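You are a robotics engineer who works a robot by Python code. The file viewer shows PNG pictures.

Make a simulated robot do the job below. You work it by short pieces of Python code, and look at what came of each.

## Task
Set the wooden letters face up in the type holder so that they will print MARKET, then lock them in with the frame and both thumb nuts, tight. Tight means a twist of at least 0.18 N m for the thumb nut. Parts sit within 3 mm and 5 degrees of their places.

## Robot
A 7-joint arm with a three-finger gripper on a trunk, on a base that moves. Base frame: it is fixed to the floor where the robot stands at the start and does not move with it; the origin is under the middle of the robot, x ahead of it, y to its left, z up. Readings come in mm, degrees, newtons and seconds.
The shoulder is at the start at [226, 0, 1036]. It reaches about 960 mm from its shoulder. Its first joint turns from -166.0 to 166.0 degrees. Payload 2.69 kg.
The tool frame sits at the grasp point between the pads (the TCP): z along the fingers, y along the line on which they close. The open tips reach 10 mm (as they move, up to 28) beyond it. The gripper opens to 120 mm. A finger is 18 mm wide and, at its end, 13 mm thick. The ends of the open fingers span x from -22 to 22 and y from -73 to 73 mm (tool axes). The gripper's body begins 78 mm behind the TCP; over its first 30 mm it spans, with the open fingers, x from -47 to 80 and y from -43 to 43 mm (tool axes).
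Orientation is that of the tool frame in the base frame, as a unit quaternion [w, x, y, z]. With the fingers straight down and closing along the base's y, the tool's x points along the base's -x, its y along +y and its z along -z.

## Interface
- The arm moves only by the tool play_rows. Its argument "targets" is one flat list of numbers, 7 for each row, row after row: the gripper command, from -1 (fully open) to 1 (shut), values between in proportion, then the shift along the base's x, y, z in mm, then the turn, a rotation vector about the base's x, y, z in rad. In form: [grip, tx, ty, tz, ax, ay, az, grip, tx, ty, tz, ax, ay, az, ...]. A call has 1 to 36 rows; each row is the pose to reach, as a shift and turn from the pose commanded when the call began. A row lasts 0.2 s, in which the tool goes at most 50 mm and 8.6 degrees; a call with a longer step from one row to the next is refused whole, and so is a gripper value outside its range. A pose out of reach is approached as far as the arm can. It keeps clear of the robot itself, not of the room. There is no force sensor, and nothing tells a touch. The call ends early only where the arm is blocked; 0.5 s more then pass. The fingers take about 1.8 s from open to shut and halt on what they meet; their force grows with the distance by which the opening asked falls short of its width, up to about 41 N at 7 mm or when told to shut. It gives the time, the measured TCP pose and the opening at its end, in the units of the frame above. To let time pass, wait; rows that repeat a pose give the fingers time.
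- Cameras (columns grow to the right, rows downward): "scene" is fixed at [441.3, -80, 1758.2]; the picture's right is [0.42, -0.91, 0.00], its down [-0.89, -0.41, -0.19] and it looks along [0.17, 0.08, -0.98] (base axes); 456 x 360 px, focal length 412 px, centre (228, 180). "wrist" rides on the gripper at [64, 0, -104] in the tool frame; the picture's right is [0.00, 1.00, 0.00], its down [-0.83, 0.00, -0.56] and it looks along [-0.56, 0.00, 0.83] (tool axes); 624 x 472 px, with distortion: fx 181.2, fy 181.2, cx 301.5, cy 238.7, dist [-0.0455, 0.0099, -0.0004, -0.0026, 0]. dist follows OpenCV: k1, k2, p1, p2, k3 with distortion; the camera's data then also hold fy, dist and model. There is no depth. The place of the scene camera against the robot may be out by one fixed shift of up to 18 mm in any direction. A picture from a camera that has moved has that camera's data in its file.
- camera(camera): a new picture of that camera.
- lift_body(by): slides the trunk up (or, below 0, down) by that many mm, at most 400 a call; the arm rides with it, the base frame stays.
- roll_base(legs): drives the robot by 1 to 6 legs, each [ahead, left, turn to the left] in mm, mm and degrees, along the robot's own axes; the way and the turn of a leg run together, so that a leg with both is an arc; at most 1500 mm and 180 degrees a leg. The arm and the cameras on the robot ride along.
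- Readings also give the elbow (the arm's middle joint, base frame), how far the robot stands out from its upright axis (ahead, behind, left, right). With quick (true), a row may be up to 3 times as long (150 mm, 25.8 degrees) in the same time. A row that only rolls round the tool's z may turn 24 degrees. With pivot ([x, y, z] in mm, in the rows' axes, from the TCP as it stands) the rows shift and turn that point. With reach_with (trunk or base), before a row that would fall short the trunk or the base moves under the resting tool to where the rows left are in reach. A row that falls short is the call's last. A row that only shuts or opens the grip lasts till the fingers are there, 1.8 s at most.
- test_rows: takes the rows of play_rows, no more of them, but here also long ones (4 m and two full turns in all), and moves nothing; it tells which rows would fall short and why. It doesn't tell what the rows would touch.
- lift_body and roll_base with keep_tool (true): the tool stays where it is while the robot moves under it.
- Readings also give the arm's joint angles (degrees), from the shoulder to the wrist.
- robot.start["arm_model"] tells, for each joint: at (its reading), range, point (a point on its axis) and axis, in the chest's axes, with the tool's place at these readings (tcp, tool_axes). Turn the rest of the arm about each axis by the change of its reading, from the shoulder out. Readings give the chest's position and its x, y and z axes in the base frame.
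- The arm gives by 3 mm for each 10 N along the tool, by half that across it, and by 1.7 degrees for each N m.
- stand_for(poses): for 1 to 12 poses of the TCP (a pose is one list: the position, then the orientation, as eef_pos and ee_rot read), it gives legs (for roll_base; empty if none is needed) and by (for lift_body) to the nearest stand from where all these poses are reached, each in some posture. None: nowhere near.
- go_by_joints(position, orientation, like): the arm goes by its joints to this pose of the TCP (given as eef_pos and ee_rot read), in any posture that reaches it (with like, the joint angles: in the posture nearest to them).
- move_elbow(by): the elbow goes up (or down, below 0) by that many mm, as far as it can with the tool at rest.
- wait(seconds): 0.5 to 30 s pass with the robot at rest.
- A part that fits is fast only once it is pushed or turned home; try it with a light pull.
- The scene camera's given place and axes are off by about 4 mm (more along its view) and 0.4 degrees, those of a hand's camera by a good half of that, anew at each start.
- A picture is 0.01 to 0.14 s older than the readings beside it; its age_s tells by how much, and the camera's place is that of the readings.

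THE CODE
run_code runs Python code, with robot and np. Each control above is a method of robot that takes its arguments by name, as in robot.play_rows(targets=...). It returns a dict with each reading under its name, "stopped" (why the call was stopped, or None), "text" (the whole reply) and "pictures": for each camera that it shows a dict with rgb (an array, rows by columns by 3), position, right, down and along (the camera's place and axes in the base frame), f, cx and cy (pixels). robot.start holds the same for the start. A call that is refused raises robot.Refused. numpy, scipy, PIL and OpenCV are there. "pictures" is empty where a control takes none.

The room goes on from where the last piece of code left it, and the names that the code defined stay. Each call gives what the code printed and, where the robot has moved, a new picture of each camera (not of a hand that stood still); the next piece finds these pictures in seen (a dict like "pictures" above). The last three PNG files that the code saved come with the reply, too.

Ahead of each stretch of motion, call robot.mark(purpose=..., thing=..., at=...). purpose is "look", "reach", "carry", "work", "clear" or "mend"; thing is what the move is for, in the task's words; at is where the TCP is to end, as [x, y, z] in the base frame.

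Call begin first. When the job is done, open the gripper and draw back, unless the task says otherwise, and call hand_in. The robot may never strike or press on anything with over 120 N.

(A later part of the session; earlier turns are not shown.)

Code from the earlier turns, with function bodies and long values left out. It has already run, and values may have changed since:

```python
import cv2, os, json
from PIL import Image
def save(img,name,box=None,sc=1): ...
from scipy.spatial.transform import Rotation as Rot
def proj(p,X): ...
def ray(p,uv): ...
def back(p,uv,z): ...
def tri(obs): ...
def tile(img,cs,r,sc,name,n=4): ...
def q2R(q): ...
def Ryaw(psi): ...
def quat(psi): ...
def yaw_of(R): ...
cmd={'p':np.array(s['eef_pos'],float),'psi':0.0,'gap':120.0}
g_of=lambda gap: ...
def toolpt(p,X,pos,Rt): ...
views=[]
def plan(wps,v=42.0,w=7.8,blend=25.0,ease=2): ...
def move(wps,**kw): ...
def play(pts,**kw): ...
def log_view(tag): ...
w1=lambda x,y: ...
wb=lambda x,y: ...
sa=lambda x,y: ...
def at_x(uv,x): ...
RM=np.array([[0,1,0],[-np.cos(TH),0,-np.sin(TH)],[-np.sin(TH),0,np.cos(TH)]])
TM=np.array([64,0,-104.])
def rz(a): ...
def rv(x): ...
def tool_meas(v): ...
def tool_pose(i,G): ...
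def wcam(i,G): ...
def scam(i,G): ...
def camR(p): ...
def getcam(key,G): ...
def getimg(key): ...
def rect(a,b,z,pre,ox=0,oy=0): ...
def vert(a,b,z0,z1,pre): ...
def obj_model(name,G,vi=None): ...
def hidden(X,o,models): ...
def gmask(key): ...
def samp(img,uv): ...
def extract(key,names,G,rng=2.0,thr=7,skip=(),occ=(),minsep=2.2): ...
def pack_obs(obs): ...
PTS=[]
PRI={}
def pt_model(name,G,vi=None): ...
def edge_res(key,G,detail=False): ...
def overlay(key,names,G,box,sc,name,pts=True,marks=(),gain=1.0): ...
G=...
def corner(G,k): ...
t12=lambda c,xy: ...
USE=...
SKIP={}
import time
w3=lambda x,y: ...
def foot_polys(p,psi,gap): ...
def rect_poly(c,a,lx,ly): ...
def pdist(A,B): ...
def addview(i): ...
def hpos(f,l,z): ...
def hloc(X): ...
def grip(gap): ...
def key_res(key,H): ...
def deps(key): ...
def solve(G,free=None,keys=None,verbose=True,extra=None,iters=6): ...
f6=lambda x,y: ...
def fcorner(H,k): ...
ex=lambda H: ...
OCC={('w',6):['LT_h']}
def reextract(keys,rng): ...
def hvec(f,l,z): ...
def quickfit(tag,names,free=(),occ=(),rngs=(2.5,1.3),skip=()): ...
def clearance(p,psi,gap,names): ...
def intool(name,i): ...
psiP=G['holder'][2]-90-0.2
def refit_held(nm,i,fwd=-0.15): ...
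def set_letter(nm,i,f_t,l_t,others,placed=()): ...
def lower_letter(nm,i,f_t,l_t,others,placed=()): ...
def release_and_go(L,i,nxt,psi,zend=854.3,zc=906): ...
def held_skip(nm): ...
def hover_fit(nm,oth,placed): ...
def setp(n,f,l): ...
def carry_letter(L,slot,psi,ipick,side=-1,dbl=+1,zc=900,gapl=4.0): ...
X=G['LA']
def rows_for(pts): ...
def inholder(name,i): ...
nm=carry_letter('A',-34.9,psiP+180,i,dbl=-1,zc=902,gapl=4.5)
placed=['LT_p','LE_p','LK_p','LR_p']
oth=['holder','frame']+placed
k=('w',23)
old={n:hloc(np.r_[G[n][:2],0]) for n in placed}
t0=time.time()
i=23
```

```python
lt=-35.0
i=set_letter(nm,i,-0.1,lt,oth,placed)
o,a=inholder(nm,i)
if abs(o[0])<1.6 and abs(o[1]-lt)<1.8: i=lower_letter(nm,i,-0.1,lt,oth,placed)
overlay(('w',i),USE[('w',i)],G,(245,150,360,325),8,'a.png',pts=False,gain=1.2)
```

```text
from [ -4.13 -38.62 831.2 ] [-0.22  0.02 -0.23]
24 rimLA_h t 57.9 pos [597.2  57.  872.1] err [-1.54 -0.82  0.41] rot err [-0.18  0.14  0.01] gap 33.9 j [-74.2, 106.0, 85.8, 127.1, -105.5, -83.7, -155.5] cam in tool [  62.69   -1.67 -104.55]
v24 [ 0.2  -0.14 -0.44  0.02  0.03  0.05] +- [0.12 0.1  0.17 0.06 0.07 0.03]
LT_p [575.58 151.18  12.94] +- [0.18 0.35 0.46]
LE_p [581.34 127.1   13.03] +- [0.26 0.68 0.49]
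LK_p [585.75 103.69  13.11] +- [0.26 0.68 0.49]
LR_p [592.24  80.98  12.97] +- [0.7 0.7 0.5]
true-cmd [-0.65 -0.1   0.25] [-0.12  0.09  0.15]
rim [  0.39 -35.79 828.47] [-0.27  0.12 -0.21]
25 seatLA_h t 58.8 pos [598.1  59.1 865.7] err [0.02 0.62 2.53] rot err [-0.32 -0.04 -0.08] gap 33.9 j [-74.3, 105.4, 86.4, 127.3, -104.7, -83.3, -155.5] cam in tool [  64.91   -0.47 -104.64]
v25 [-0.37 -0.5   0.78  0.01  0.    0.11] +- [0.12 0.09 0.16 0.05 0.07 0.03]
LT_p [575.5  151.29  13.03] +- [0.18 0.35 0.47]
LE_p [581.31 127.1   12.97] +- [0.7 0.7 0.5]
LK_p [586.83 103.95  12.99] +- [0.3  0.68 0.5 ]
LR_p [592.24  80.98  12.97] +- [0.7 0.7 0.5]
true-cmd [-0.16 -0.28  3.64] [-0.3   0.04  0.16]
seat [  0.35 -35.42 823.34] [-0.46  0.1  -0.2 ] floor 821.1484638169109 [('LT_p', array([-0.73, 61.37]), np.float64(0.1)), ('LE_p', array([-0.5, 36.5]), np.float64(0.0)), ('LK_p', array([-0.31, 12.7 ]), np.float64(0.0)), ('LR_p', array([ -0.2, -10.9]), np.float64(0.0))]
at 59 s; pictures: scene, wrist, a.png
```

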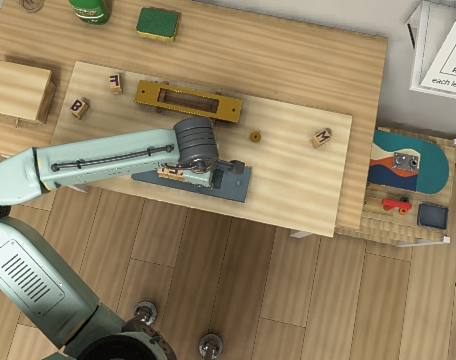

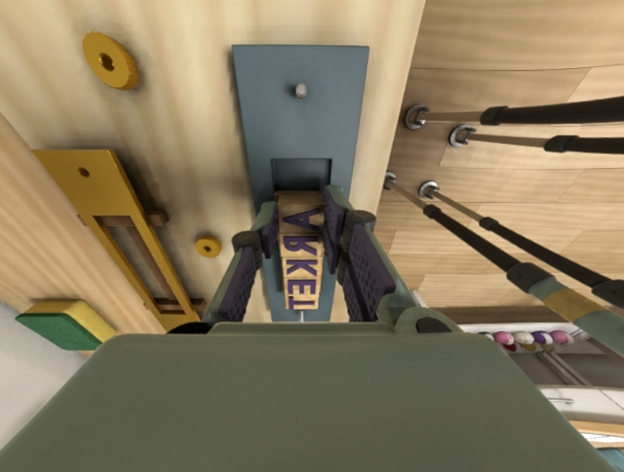

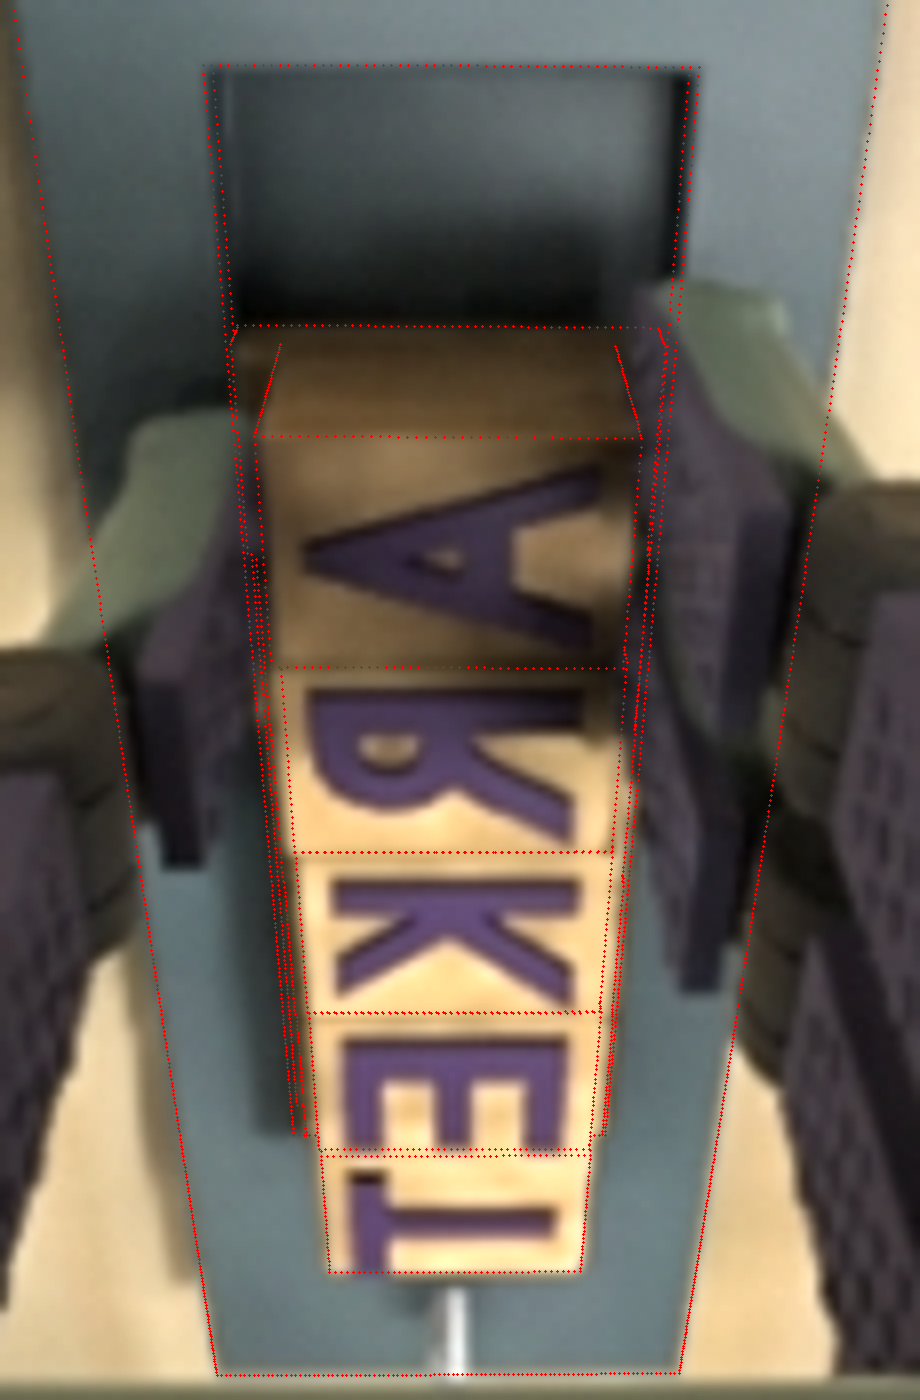

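```python
play([(cmd['p']+hvec(-0.3,0.4,-1.8),cmd['psi'],28.5)])
i=quickfit('seatA2',oth+[nm],skip=held_skip(nm)); o,a=inholder(nm,i); print(o,a)
X=G['LM']
if o[2]<823.2:
    r=release_and_go('A',i,'M',X[2]+90,zend=854.0)
    setp('LA_p',o[0],o[1])
    G['LM'][2]+=180; PRI['LM']=(G['LM'].copy(),np.array([3,3,4.]))
    for k in USE:
        if 'LM' in USE[k]: reextract([k],1.1)
    i=quickfit('atM',['holder','LM','frame'],free=['LM'])
    print(intool('LM',i))
    overlay(('w',i),USE[('w',i)]+placed+['LA_p'],G,(200,130,560,325),4.4,'a.png',pts=False)
```

```text
26 seatA2 t 59.3 pos [598.1  59.1 865.6] err [0.4  0.3  4.23] rot err [-0.23 -0.11 -0.08] gap 33.9 j [-74.3, 105.9, 87.0, 127.4, -104.7, -82.5, -155.5] cam in tool [  64.74   -0.44 -104.72]
v26 [-0.49 -0.56  0.8  -0.   -0.02  0.12] +- [0.1  0.08 0.13 0.05 0.05 0.03]
true-cmd [ 0.08 -0.61  5.38] [-0.27 -0.07  0.17]
[  0.29 -35.39 823.28] [-0.45 -0.01 -0.19]
at 59 s; pictures: scene, wrist
```

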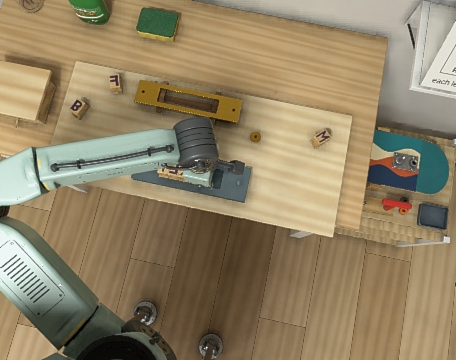

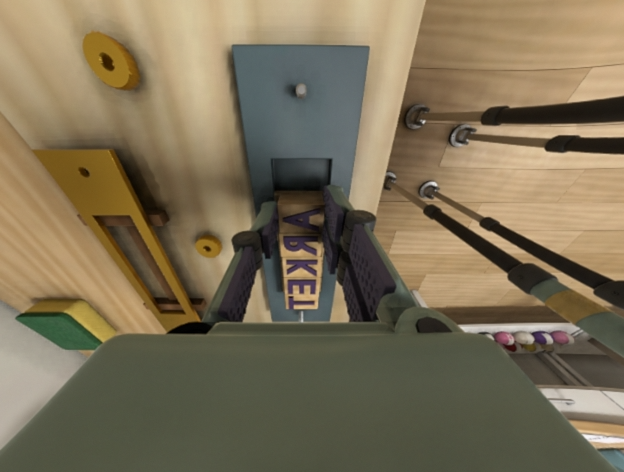

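```python
def release_and_go(L,i,nxt,psi,zend=854.3,zc=906,ease_up=0):
    p=cmd['p'].copy()
    robot.mark(purpose='clear',thing='letter '+L,at=[round(p[0],1),round(p[1],1),zc])
    if ease_up: play([(p+[0,0,ease_up],cmd['psi'],31),(p+[0,0,ease_up],cmd['psi'],45)])
    else: grip(45)
    X=G['L'+nxt]
    pl=plan([((p[0],p[1],zc),cmd['psi'],49),((X[0],X[1],zc),psi,56),((X[0],X[1],zend),psi,56)],v=40,blend=18,ease=3)
    robot.mark(purpose='reach',thing='letter '+nxt,at=[round(X[0],1),round(X[1],1),854])
    return play(pl)
r=release_and_go('A',i,'M',X[2]+90,zend=854.0,ease_up=3.5)
setp('LA_p',o[0],o[1]+0.4)
G['LM'][2]+=180; PRI['LM']=(G['LM'].copy(),np.array([3,3,4.]))
for k in USE:
    if 'LM' in USE[k]: reextract([k],1.1)
i=quickfit('atM',['holder','LM','frame'],free=['LM'])
print(intool('LM',i))
overlay(('w',i),USE[('w',i)]+placed+['LA_p'],G,(200,130,560,325),4.4,'a.png',pts=False)
overlay(('s',i),['holder']+placed+['LA_p'],G,(120,130,260,215),9,'b.png')
```

```text
27 atM t 63.1 pos [ 792.8 -148.6  853.4] err [ 0.02  1.07 -0.6 ] rot err [-0.2  -0.11  0.2 ] gap 55.1 j [-26.7, 99.8, 93.5, 82.4, -100.2, -87.7, -115.3] cam in tool [  63.64   -1.99 -103.87]
v27 [-0.48 -0.45  0.29 -0.06  0.13 -0.03] +- [0.32 0.36 0.35 0.07 0.08 0.07]
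LM [ 794.04 -150.24  151.93] +- [0.42 0.36 0.72]
true-cmd [ 0.4   0.35 -0.37] [-0.23  0.03  0.34]
(array([ -1.13,   0.2 , -44.55]), array([-0.22, -0.08,  1.69]))
at 63 s; pictures: scene, wrist, a.png, b.png
```

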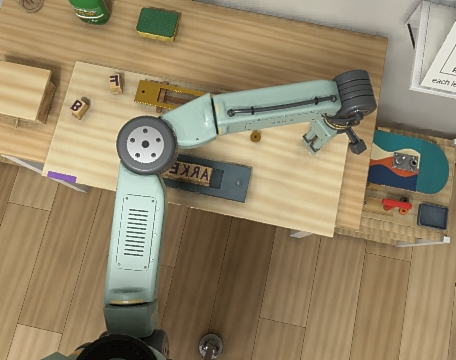

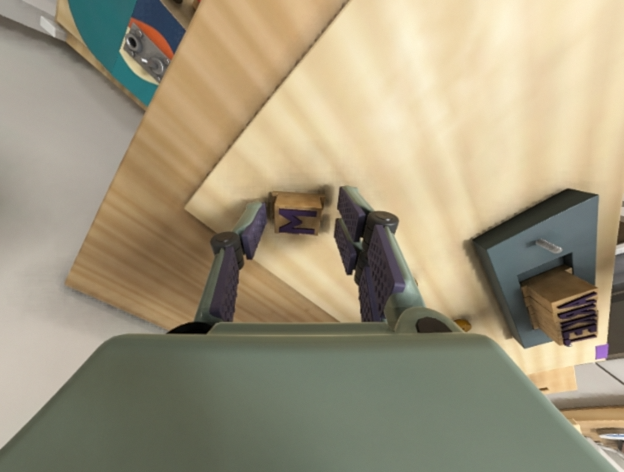

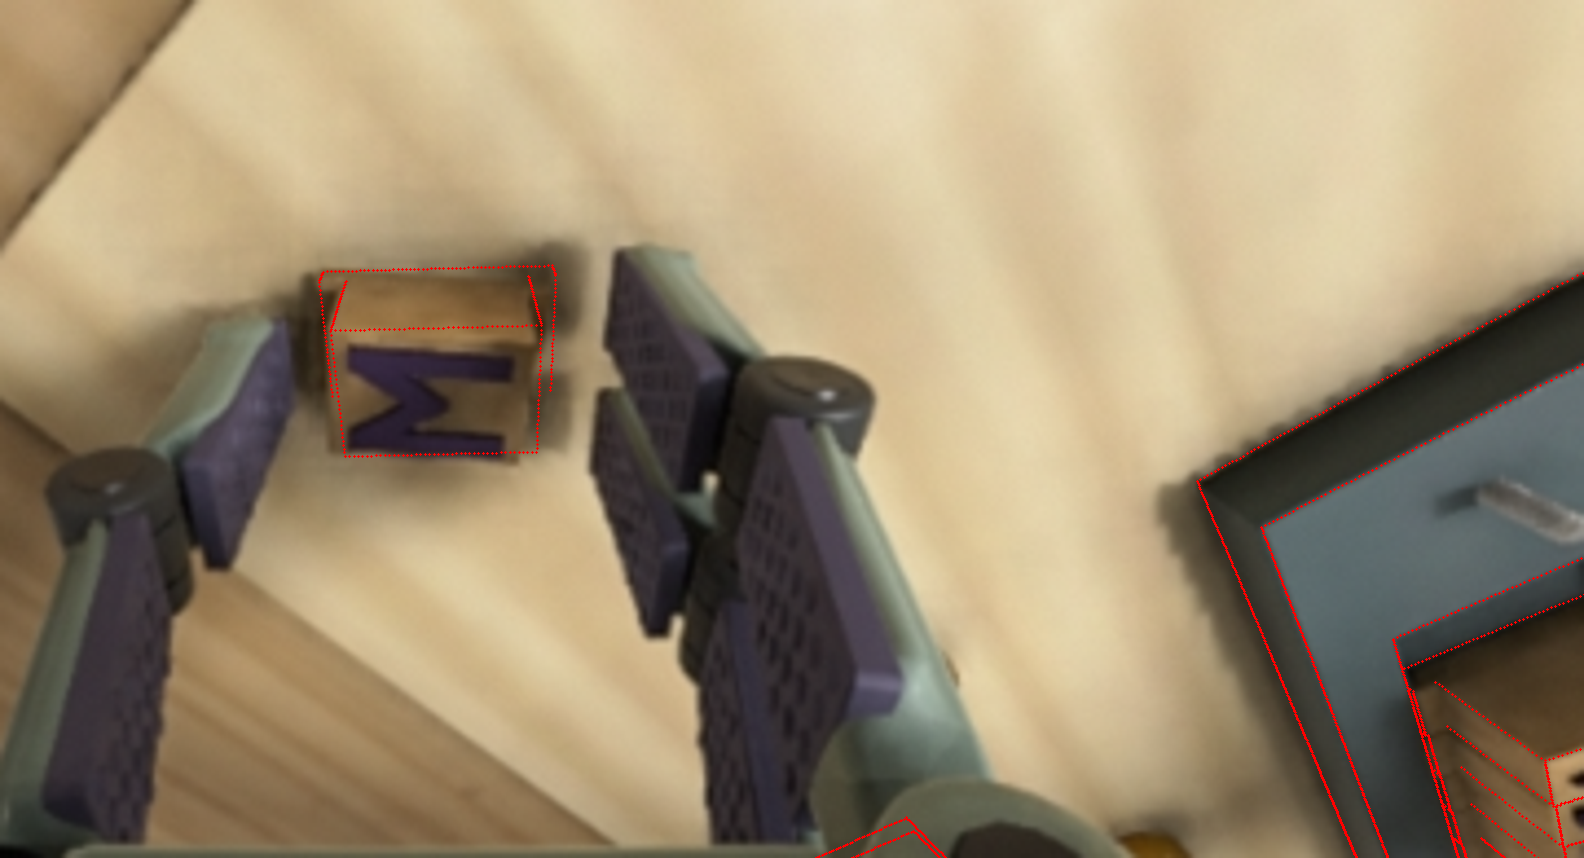

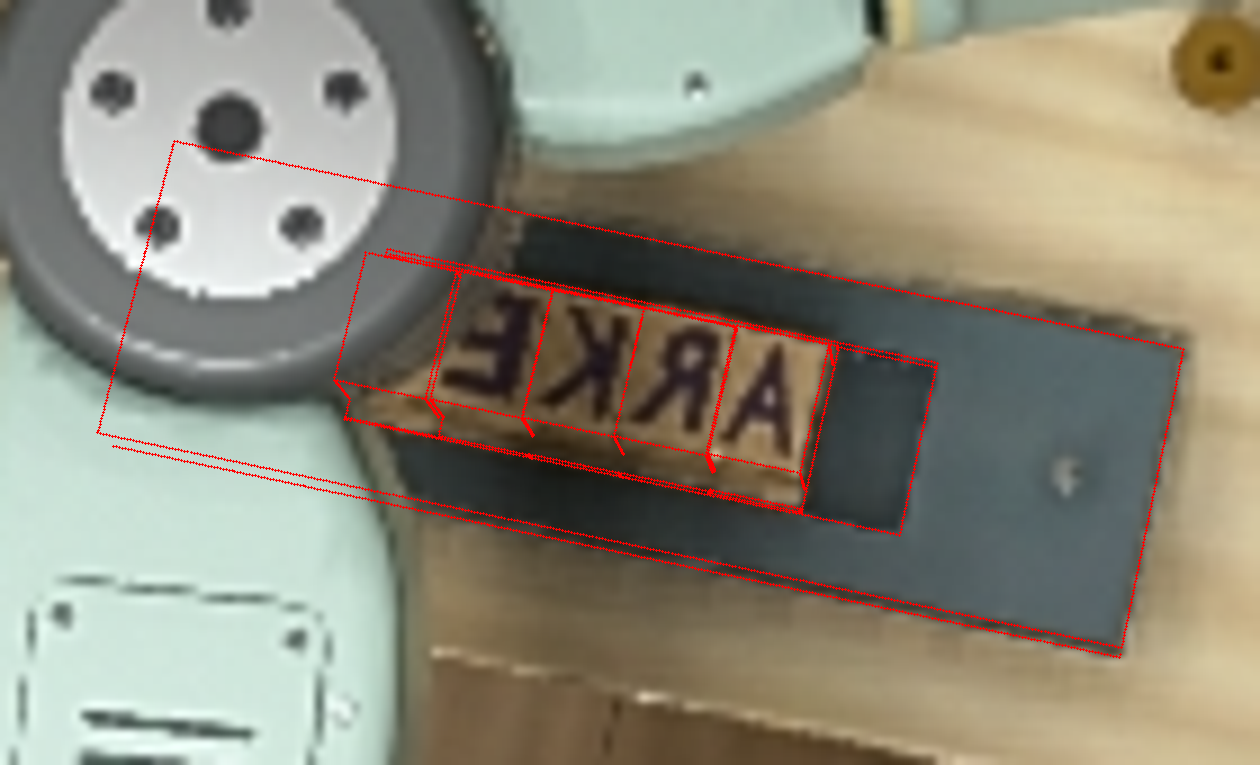

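```python
c=back(wcam(i,G),[np.array([200+x/4.4,130+y/4.4]) for x,y in [(324,330),(536,346),(520,464),(332,453)]],G['zt'][0]+29.1)
d=(c[1]-c[0])+(c[2]-c[3]); G['LM']=np.r_[c.mean(0)[:2],np.degrees(np.arctan2(d[1],d[0]))]; PRI['LM']=(G['LM'].copy(),np.array([1,1,2.])); print(G['LM'])
k=('w',i)
for rng in (1.5,1.1):
    reextract([k],rng); solve(G,['v%d'%i,'LM'],keys=[k])
print(intool('LM',i))
overlay(k,USE[k],G,(240,170,360,260),11,'a.png',pts=True,gain=1.2)
```

```text
[ 796.17 -149.97  146.01]
v27 [-0.31 -0.54  0.57 -0.08  0.1  -0.01] +- [0.3  0.34 0.29 0.06 0.07 0.06]
LM [ 796.39 -150.02  145.69] +- [0.33 0.32 0.45]
v27 [-0.27 -0.56  0.57 -0.07  0.1   0.  ] +- [0.29 0.33 0.29 0.06 0.07 0.06]
LM [ 796.43 -150.04  145.69] +- [0.33 0.32 0.45]
(array([ -2.85,  -1.14, -44.84]), array([-0.2 , -0.13, -4.59]))
at 63 s; pictures: a.png
```

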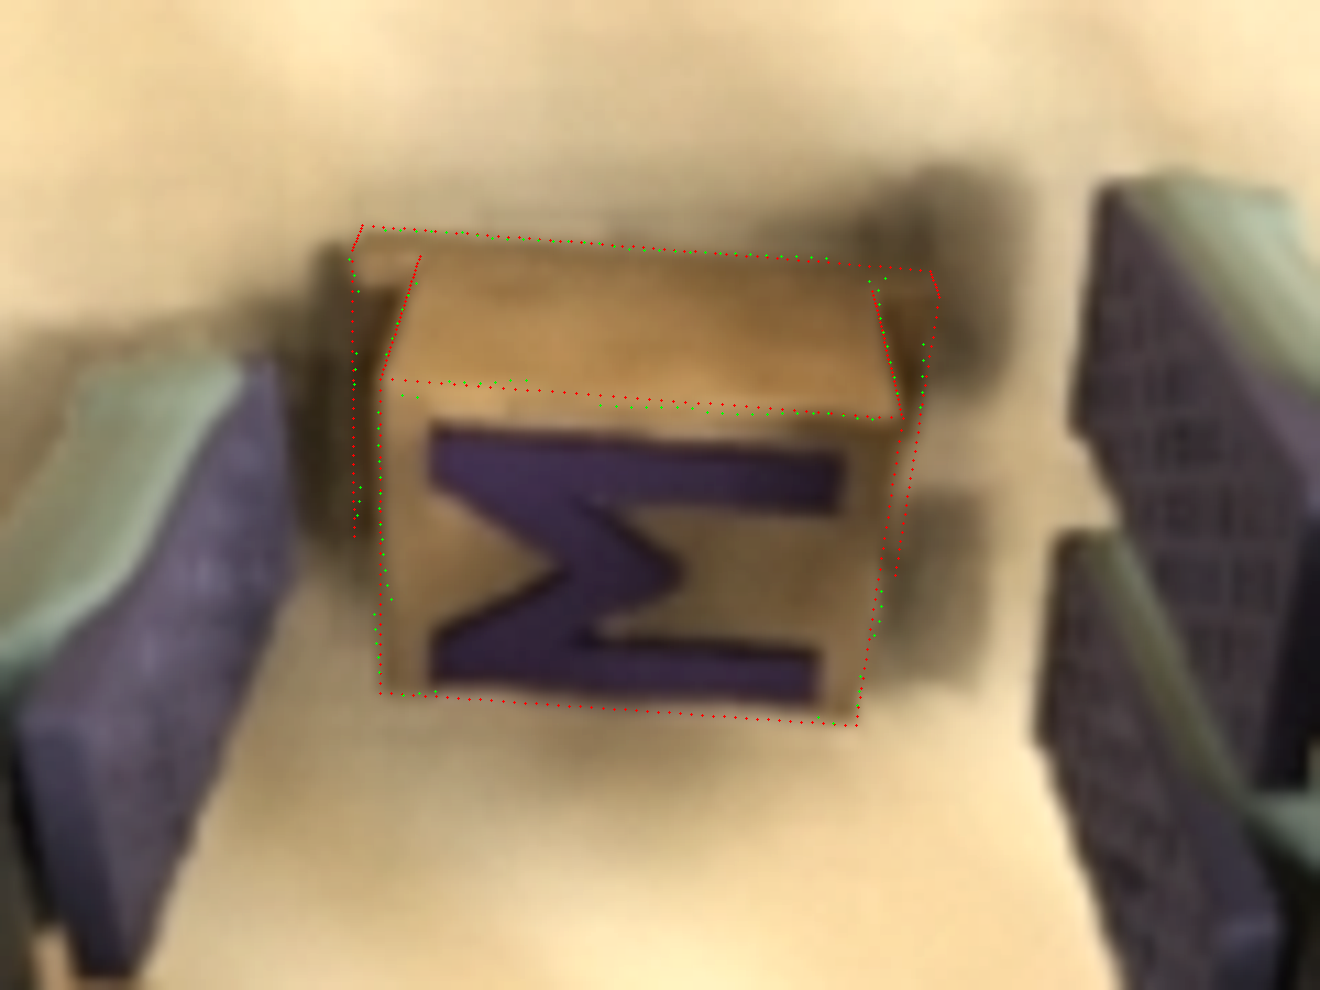

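```python
for k in USE:
    if 'LM' in USE[k]: reextract([k],1.1)
p,Rt=tool_pose(i,G); dM=np.r_[G['LM'][:2]-p[:2],0]; o_before=intool('LM',i)[0]
play([(cmd['p']+dM*.6,cmd['psi']-2.6,50),(cmd['p']+dM,cmd['psi']-4.3,42)])
i=quickfit('atM2',['holder','LM'],rngs=(2.0,1.2))
print(intool('LM',i))
nm=carry_letter('M',-60.1,psiP+180.1,i,dbl=-1,zc=902,gapl=3.5)
placed=['LT_p','LE_p','LK_p','LR_p','LA_p']; oth=['holder','frame']+placed
i=hover_fit(nm,oth,placed)
overlay(('w',i),USE[('w',i)],G,(250,150,350,280),11,'a.png',pts=True,gain=1.4)
```

```text
28 atM2 t 63.8 pos [ 794.2 -150.4  853.4] err [-1.62 -0.12 -0.6 ] rot err [-0.2  -0.11 -0.07] gap 42.4 j [-26.2, 99.5, 93.0, 81.8, -99.9, -88.2, -110.7] cam in tool [  62.9    -1.08 -104.88]
v28 [ 0.16 -0.94  1.54 -0.21  0.05  0.04] +- [0.14 0.14 0.25 0.05 0.08 0.04]
true-cmd [-0.8  -0.89  1.35] [-0.45 -0.03  0.13]
(array([ -0.3 ,  -2.02, -46.26]), array([-0.36, -0.28, -0.05]))
gap 34.0
29 hoverLM_h t 67.8 pos [601.6  27.4 876.4] err [-0.2  -0.12 -0.3 ] rot err [-0.09  0.07 -0.07] gap 34.0 j [-69.7, 107.2, 86.0, 127.0, -106.2, -82.9, -159.5] cam in tool [  62.9    -1.32 -103.92]
v29 [ 0.19  0.01 -0.24  0.04  0.02  0.02] +- [0.16 0.12 0.23 0.07 0.07 0.05]
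LM_h [ -0.2   -2.   -46.5    0.33  -0.    -0.64] +- [0.15 0.27 0.53 0.47 0.1  0.59]
LT_p [575.54 151.48  13.  ] +- [0.22 0.42 0.47]
LE_p [579.03 126.57  12.82] +- [0.45 0.69 0.5 ]
LK_p [585.12 103.55  12.91] +- [0.29 0.68 0.5 ]
LR_p [592.96  81.14  13.02] +- [0.3  0.68 0.5 ]
LA_p [598.13  57.61  12.97] +- [0.7 0.7 0.5]
true-cmd [ 0.46  0.64 -0.52] [0.05 0.1  0.03]
(array([ -2.16, -62.55, 829.67]), array([-0.26,  0.09, -0.76])) [('LT_p', array([-0.64, 61.56]), np.float64(0.0)), ('LE_p', array([-2.84, 36.5 ]), np.float64(-0.1)), ('LK_p', array([-2.07, 12.7 ]), np.float64(-0.1)), ('LR_p', array([  0.54, -10.9 ]), np.float64(0.0)), ('LA_p', array([  0.29, -34.99]), np.float64(0.0))]
at 68 s; pictures: scene, wrist, a.png
```

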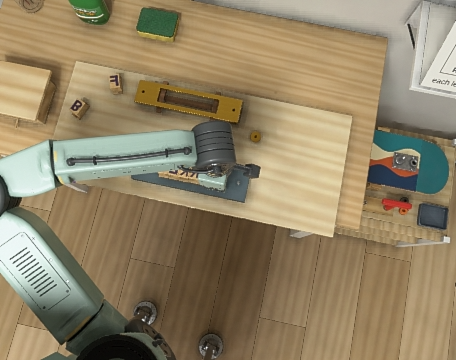

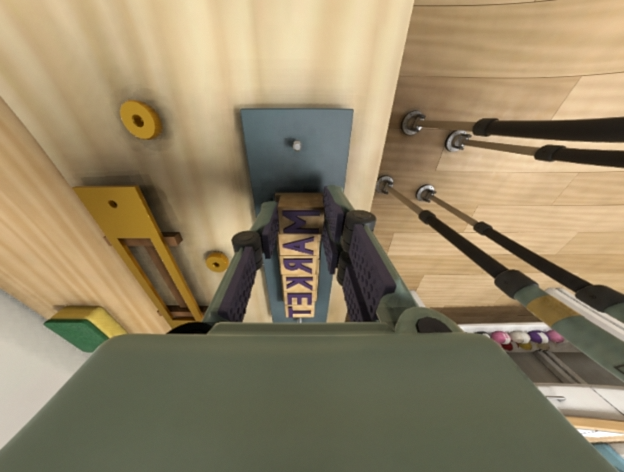

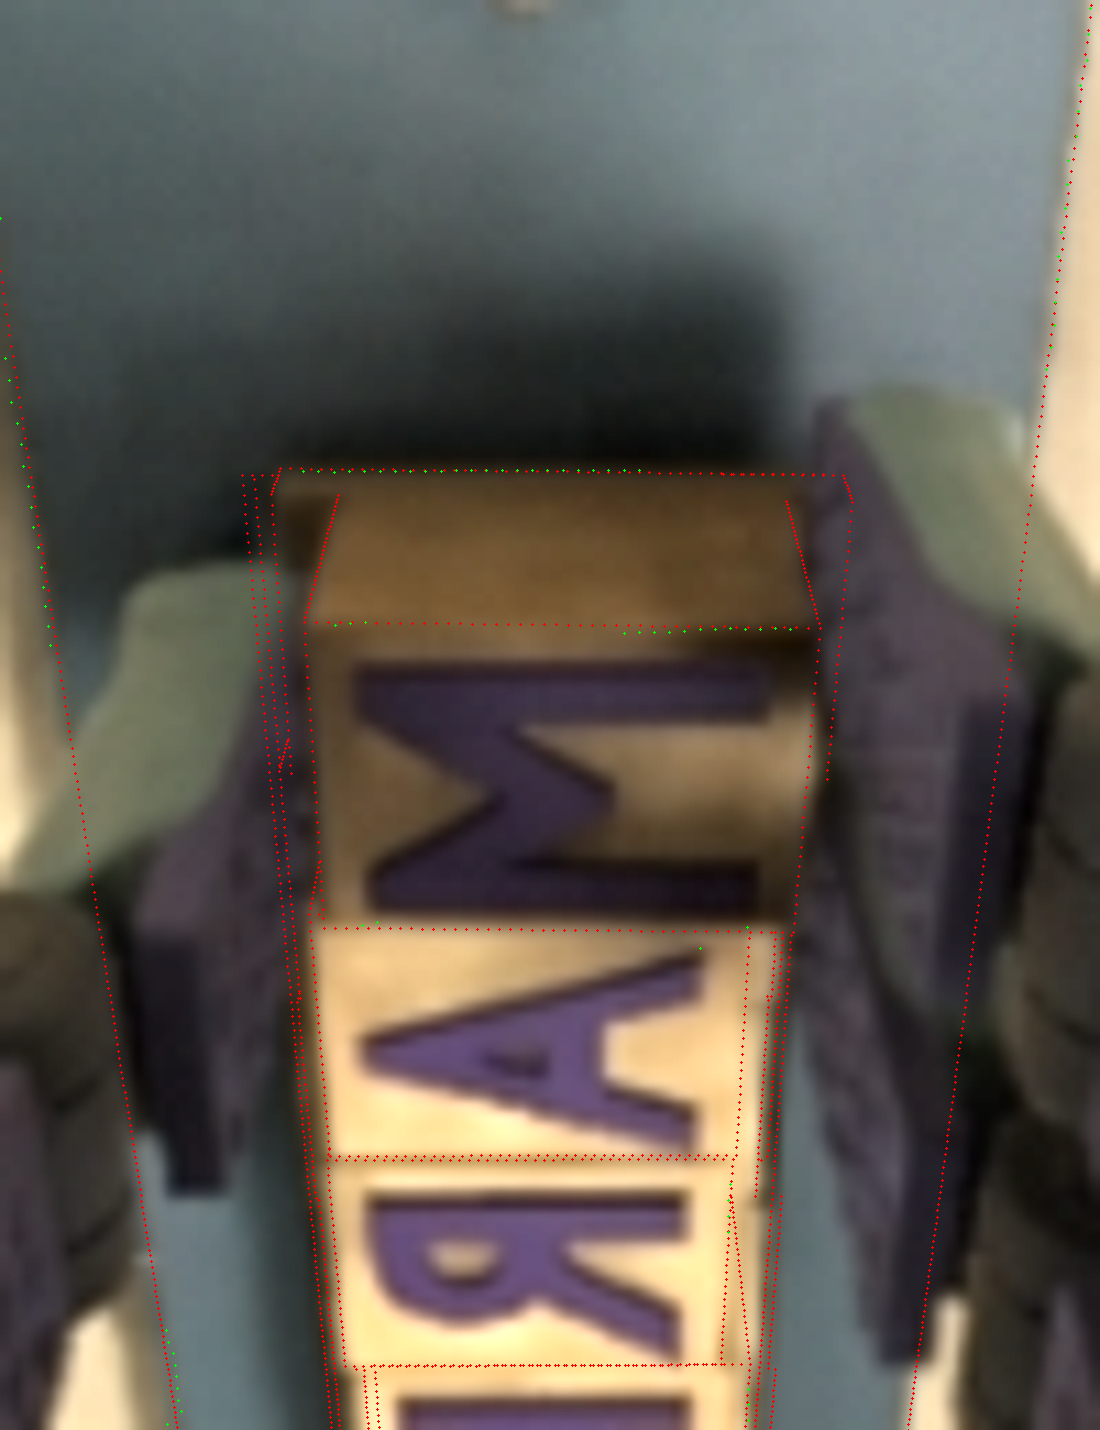

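```python
for n,(f,l) in {'LT_p':(-0.6,61.0),'LE_p':(-0.5,36.6),'LK_p':(-0.4,12.7),'LR_p':(0.4,-10.9),'LA_p':(0.3,-35.0)}.items(): setp(n,f,l)
G[nm]=np.array([-0.2,-1.7,-45.7,0.2,0,-0.4])
oth2=['holder','frame']
_qf=quickfit
def quickfit(tag,names,free=(),occ=(),rngs=(2.5,1.3),skip=()):
    return _qf(tag,names,free,list(occ)+[n for n in placed if n not in names],rngs,skip)
lt=-59.7
i=set_letter(nm,i,-0.1,lt,oth2)
o,a=inholder(nm,i)
if abs(o[0])<1.5 and abs(o[1]-lt)<1.5: i=lower_letter(nm,i,-0.1,lt,oth2)
overlay(('w',i),USE[('w',i)]+placed,G,(245,150,360,325),8,'a.png',pts=False,gain=1.3)
```

```text
from [ -2.16 -62.86 830.48] [-0.13  0.09 -0.52]
30 rimLM_h t 68.5 pos [602.8  31.3 875. ] err [-0.29  0.24  0.24] rot err [-0.02  0.16 -0.17] gap 34.0 j [-70.0, 107.1, 86.2, 126.8, -106.0, -82.8, -159.5] cam in tool [  63.79   -0.9  -103.72]
v30 [ 0.19 -0.29  0.07  0.07 -0.01  0.12] +- [0.15 0.11 0.23 0.07 0.08 0.04]
true-cmd [0.26 0.11 0.15] [0.03 0.08 0.18]
rim [ -0.42 -60.19 829.21] [-0.15  0.07  0.04]
31 seatLM_h t 69.6 pos [603.5  30.  865.6] err [ 0.21 -1.61  0.11] rot err [-0.   -0.   -0.17] gap 34.0 j [-69.7, 106.5, 87.3, 127.0, -104.9, -82.2, -159.8] cam in tool [  62.77   -0.62 -105.2 ]
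v31 [ 0.23  0.47  0.33  0.01 -0.01  0.05] +- [0.15 0.11 0.22 0.07 0.08 0.05]
true-cmd [ 0.47 -0.53  1.01] [-0.04 -0.    0.1 ]
seat [  0.01 -60.45 820.8 ] [-0.24  0.   -0.03] floor 821.1484638169109 []
at 70 s; pictures: scene, wrist, a.png
```

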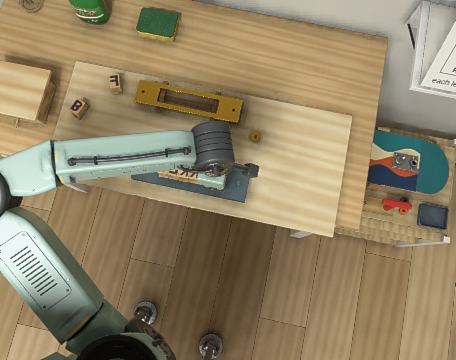

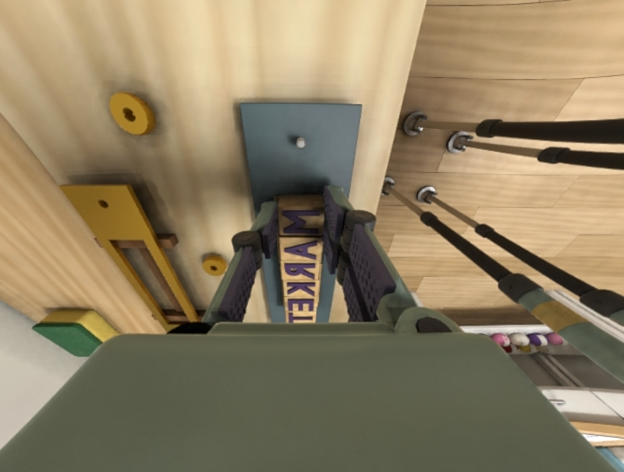

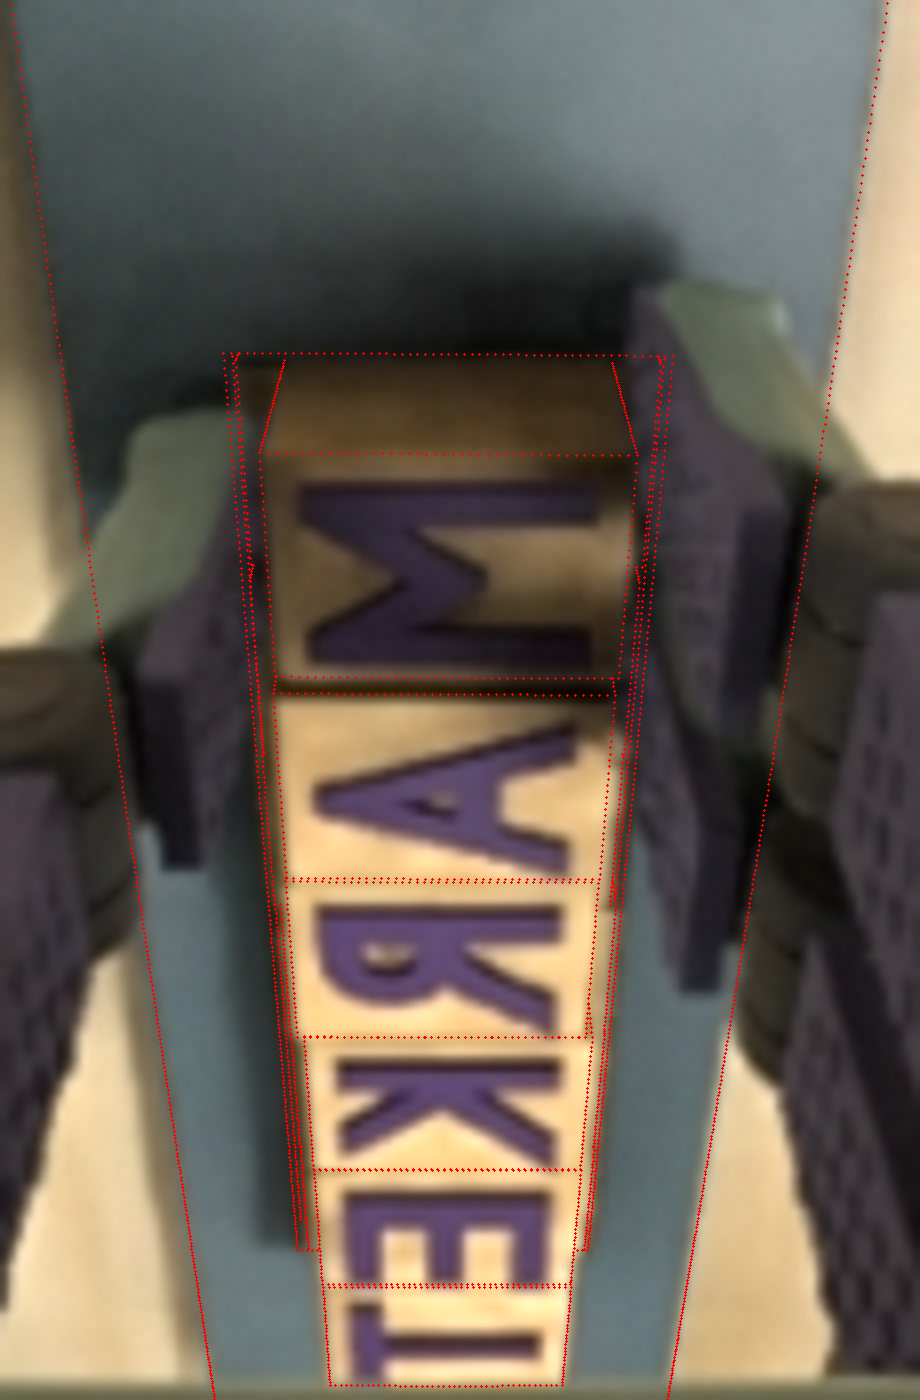

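```python
setp('LM_p',0.0,-60.4); placed=placed+['LM_p']
def tcam():
    m=G['mount']; A=(rv(m[3:])@RM.T).T; w=views[1]['w']
    return dict(position=TM+m[:3],A=A,f=w['f'],fy=w['fy'],cx=w['cx'],cy=w['cy'],dist=w['dist'])
def fing_overlay(i,gap,z,name,box=(230,175,375,285),sc=11,gain=1.3):
    im=np.array(Image.fromarray(views[i]['w']['rgb']).crop(box).resize(((box[2]-box[0])*sc,(box[3]-box[1])*sc),Image.BICUBIC)); im=np.clip(im*gain,0,255).astype(np.uint8)
    for x0,x1,y in [(9,-9,-gap/2),(22,4,gap/2),(-4,-22,gap/2)]:
        P4=np.array([[x0,y,z-20],[x0,y,z],[x1,y,z],[x1,y,z-20]])
        for a,b in zip(P4[:-1],P4[1:]):
            for u in (proj(tcam(),np.linspace(a,b,25))-box[:2])*sc: cv2.circle(im,(int(u[0]),int(u[1])),1,(255,0,0),-1)
    Image.fromarray(im).save(name)
fing_overlay(2,55.9,27.5,'a.png')
tc=tcam()
def at_y(uv,y):
    d=ray(tc,uv)[0]; o=tc['position']; return o+d*(y-o[1])/d[1]
def at_x(uv,x):
    d=ray(tc,uv)[0]; o=tc['position']; return o+d*(x-o[0])/d[0]
for uv,x in [((382,497),9),((397,617),-9),((843,403),22),((827,535),4),((820,595),-4),((808,700),-22)]: print(uv,at_x(w1(*uv),x))
ims=[]
for j,c in [(25,(111,61)),(31,(131,114)),(14,(143,282)),(21,(417,176))]:
    ims.append(np.array(Image.fromarray(views[j]['w']['rgb']).crop((c[0]-36,c[1]-36,c[0]+36,c[1]+36)).resize((720,720),Image.BICUBIC)))
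Image.fromarray(np.concatenate([np.concatenate(ims[:2],1),np.concatenate(ims[2:],1)],0)).save('b.png')
```

```text
(382, 497) [  9.   -28.67  26.37]
(397, 617) [ -9.   -28.86  27.65]
(843, 403) [22.   28.11 23.91]
(827, 535) [ 4.   28.47 25.95]
(820, 595) [-4.   28.17 24.57]
(808, 700) [-22.    28.74  26.81]
at 70 s; pictures: a.png, b.png
```

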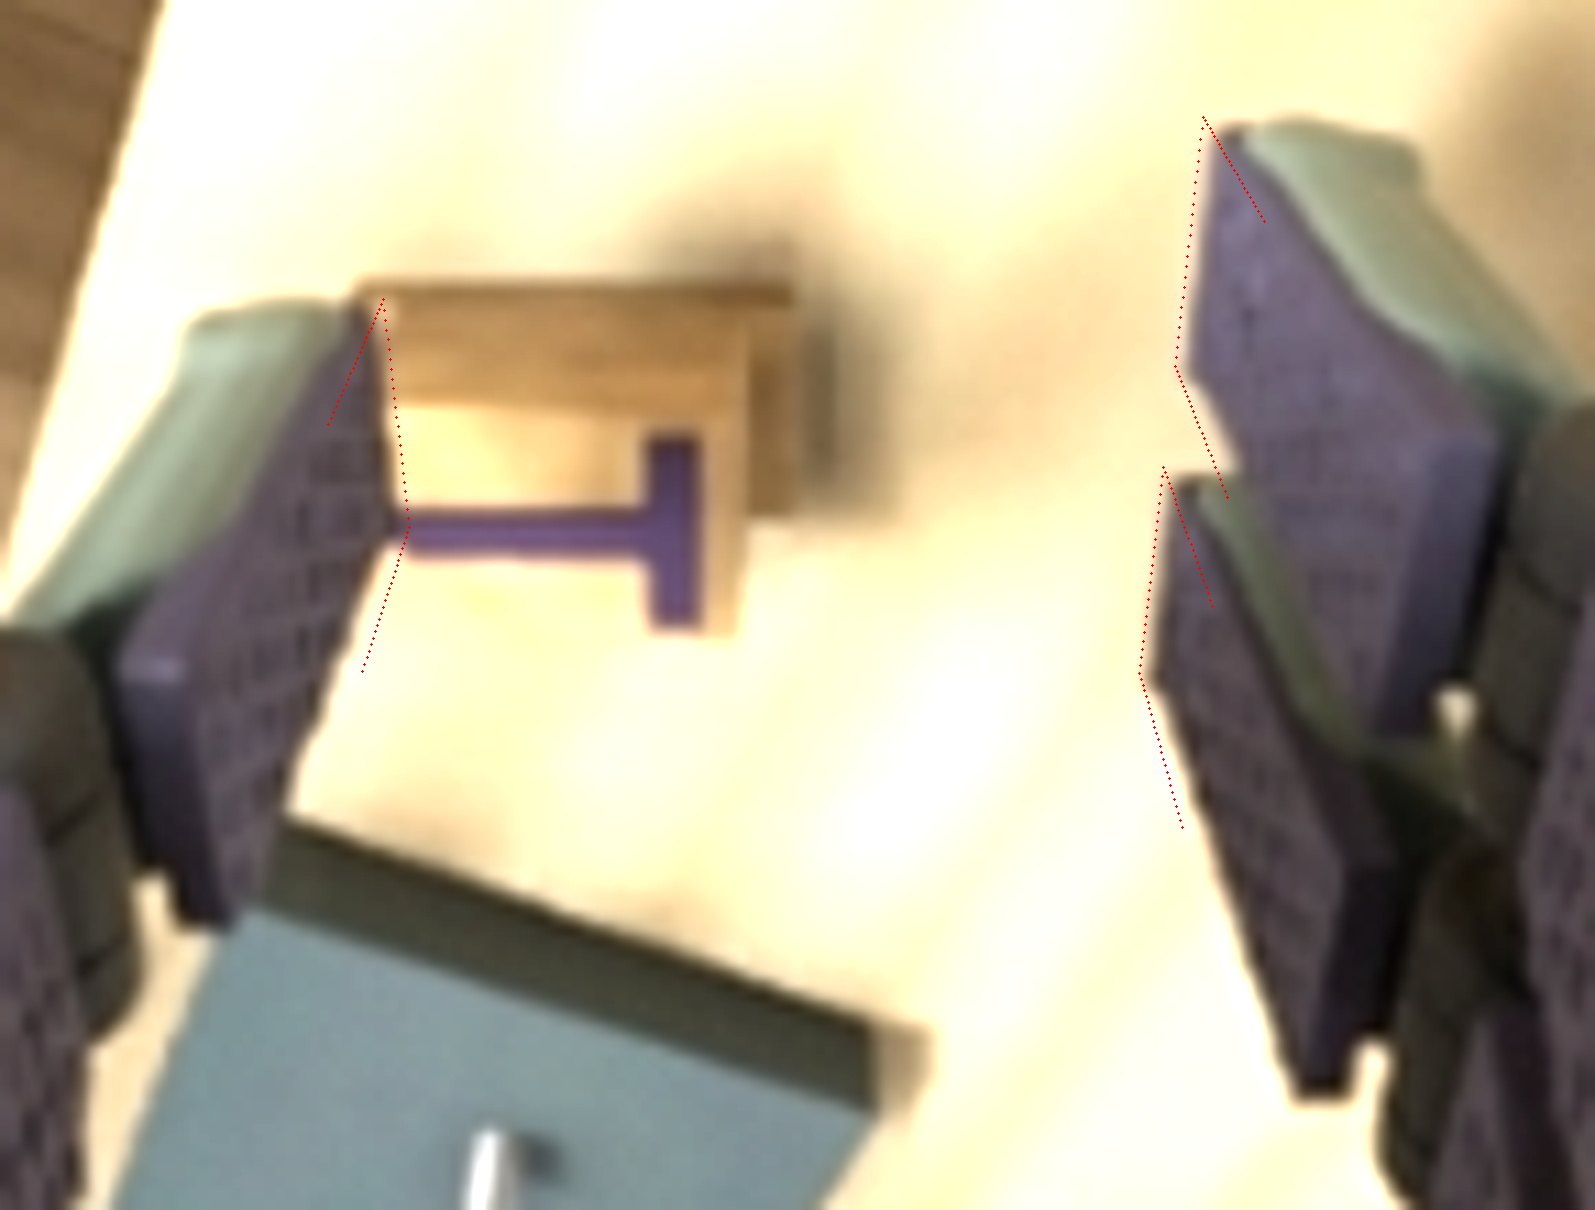

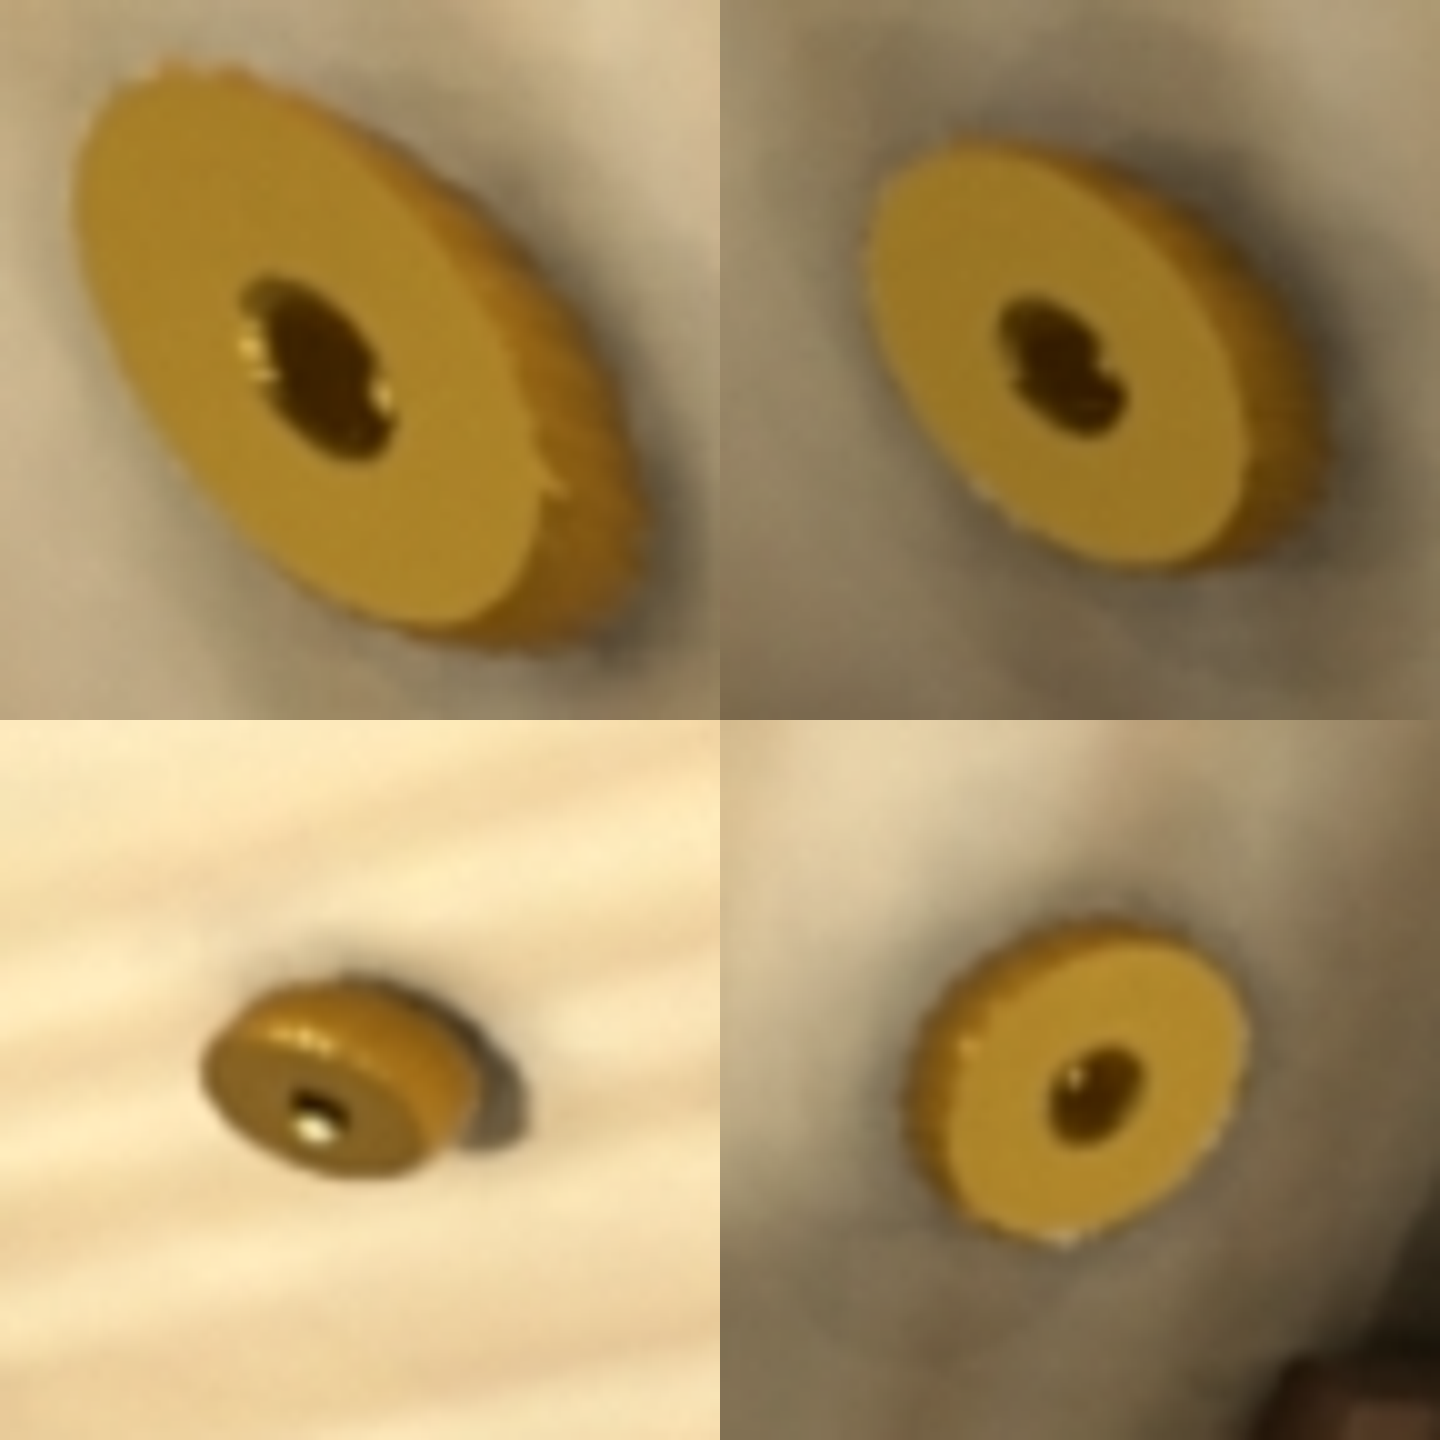

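```python
F=G['frame']; p=cmd['p'].copy()
robot.mark(purpose='clear',thing='letter M',at=[round(p[0],1),round(p[1],1),900])
grip(45)
pl=plan([((p[0],p[1],900),cmd['psi'],50),((F[0],F[1],898),F[3]+90-0.15,74),((F[0],F[1],844.5),F[3]+90-0.15,74)],v=40,blend=18,ease=3)
robot.mark(purpose='reach',thing='frame',at=[round(F[0],1),round(F[1],1),844.5])
r=play(pl)
v=log_view('atFrame'); i=len(views)-1; addview(i)
overlay(('w',i),['holder','frame']+placed,G,(180,30,624,325),3.6,'a.png',pts=False)
save(v['w']['rgb'],'b.png',(180,120,440,335),6)
overlay(('s',i),['holder']+placed,G,(120,130,260,215),9,'c.png')
```

```text
32 atFrame t 72.8 pos [749.4 174.8 844.4] err [ 1.6  -1.87 -0.1 ] rot err [-0.18  0.14  0.01] gap 74.2 j [-64.4, 99.6, 93.4, 91.4, -99.7, -86.5, -129.2] cam in tool [  62.68    0.4  -102.94]
at 73 s; pictures: scene, wrist, a.png, b.png, c.png
```

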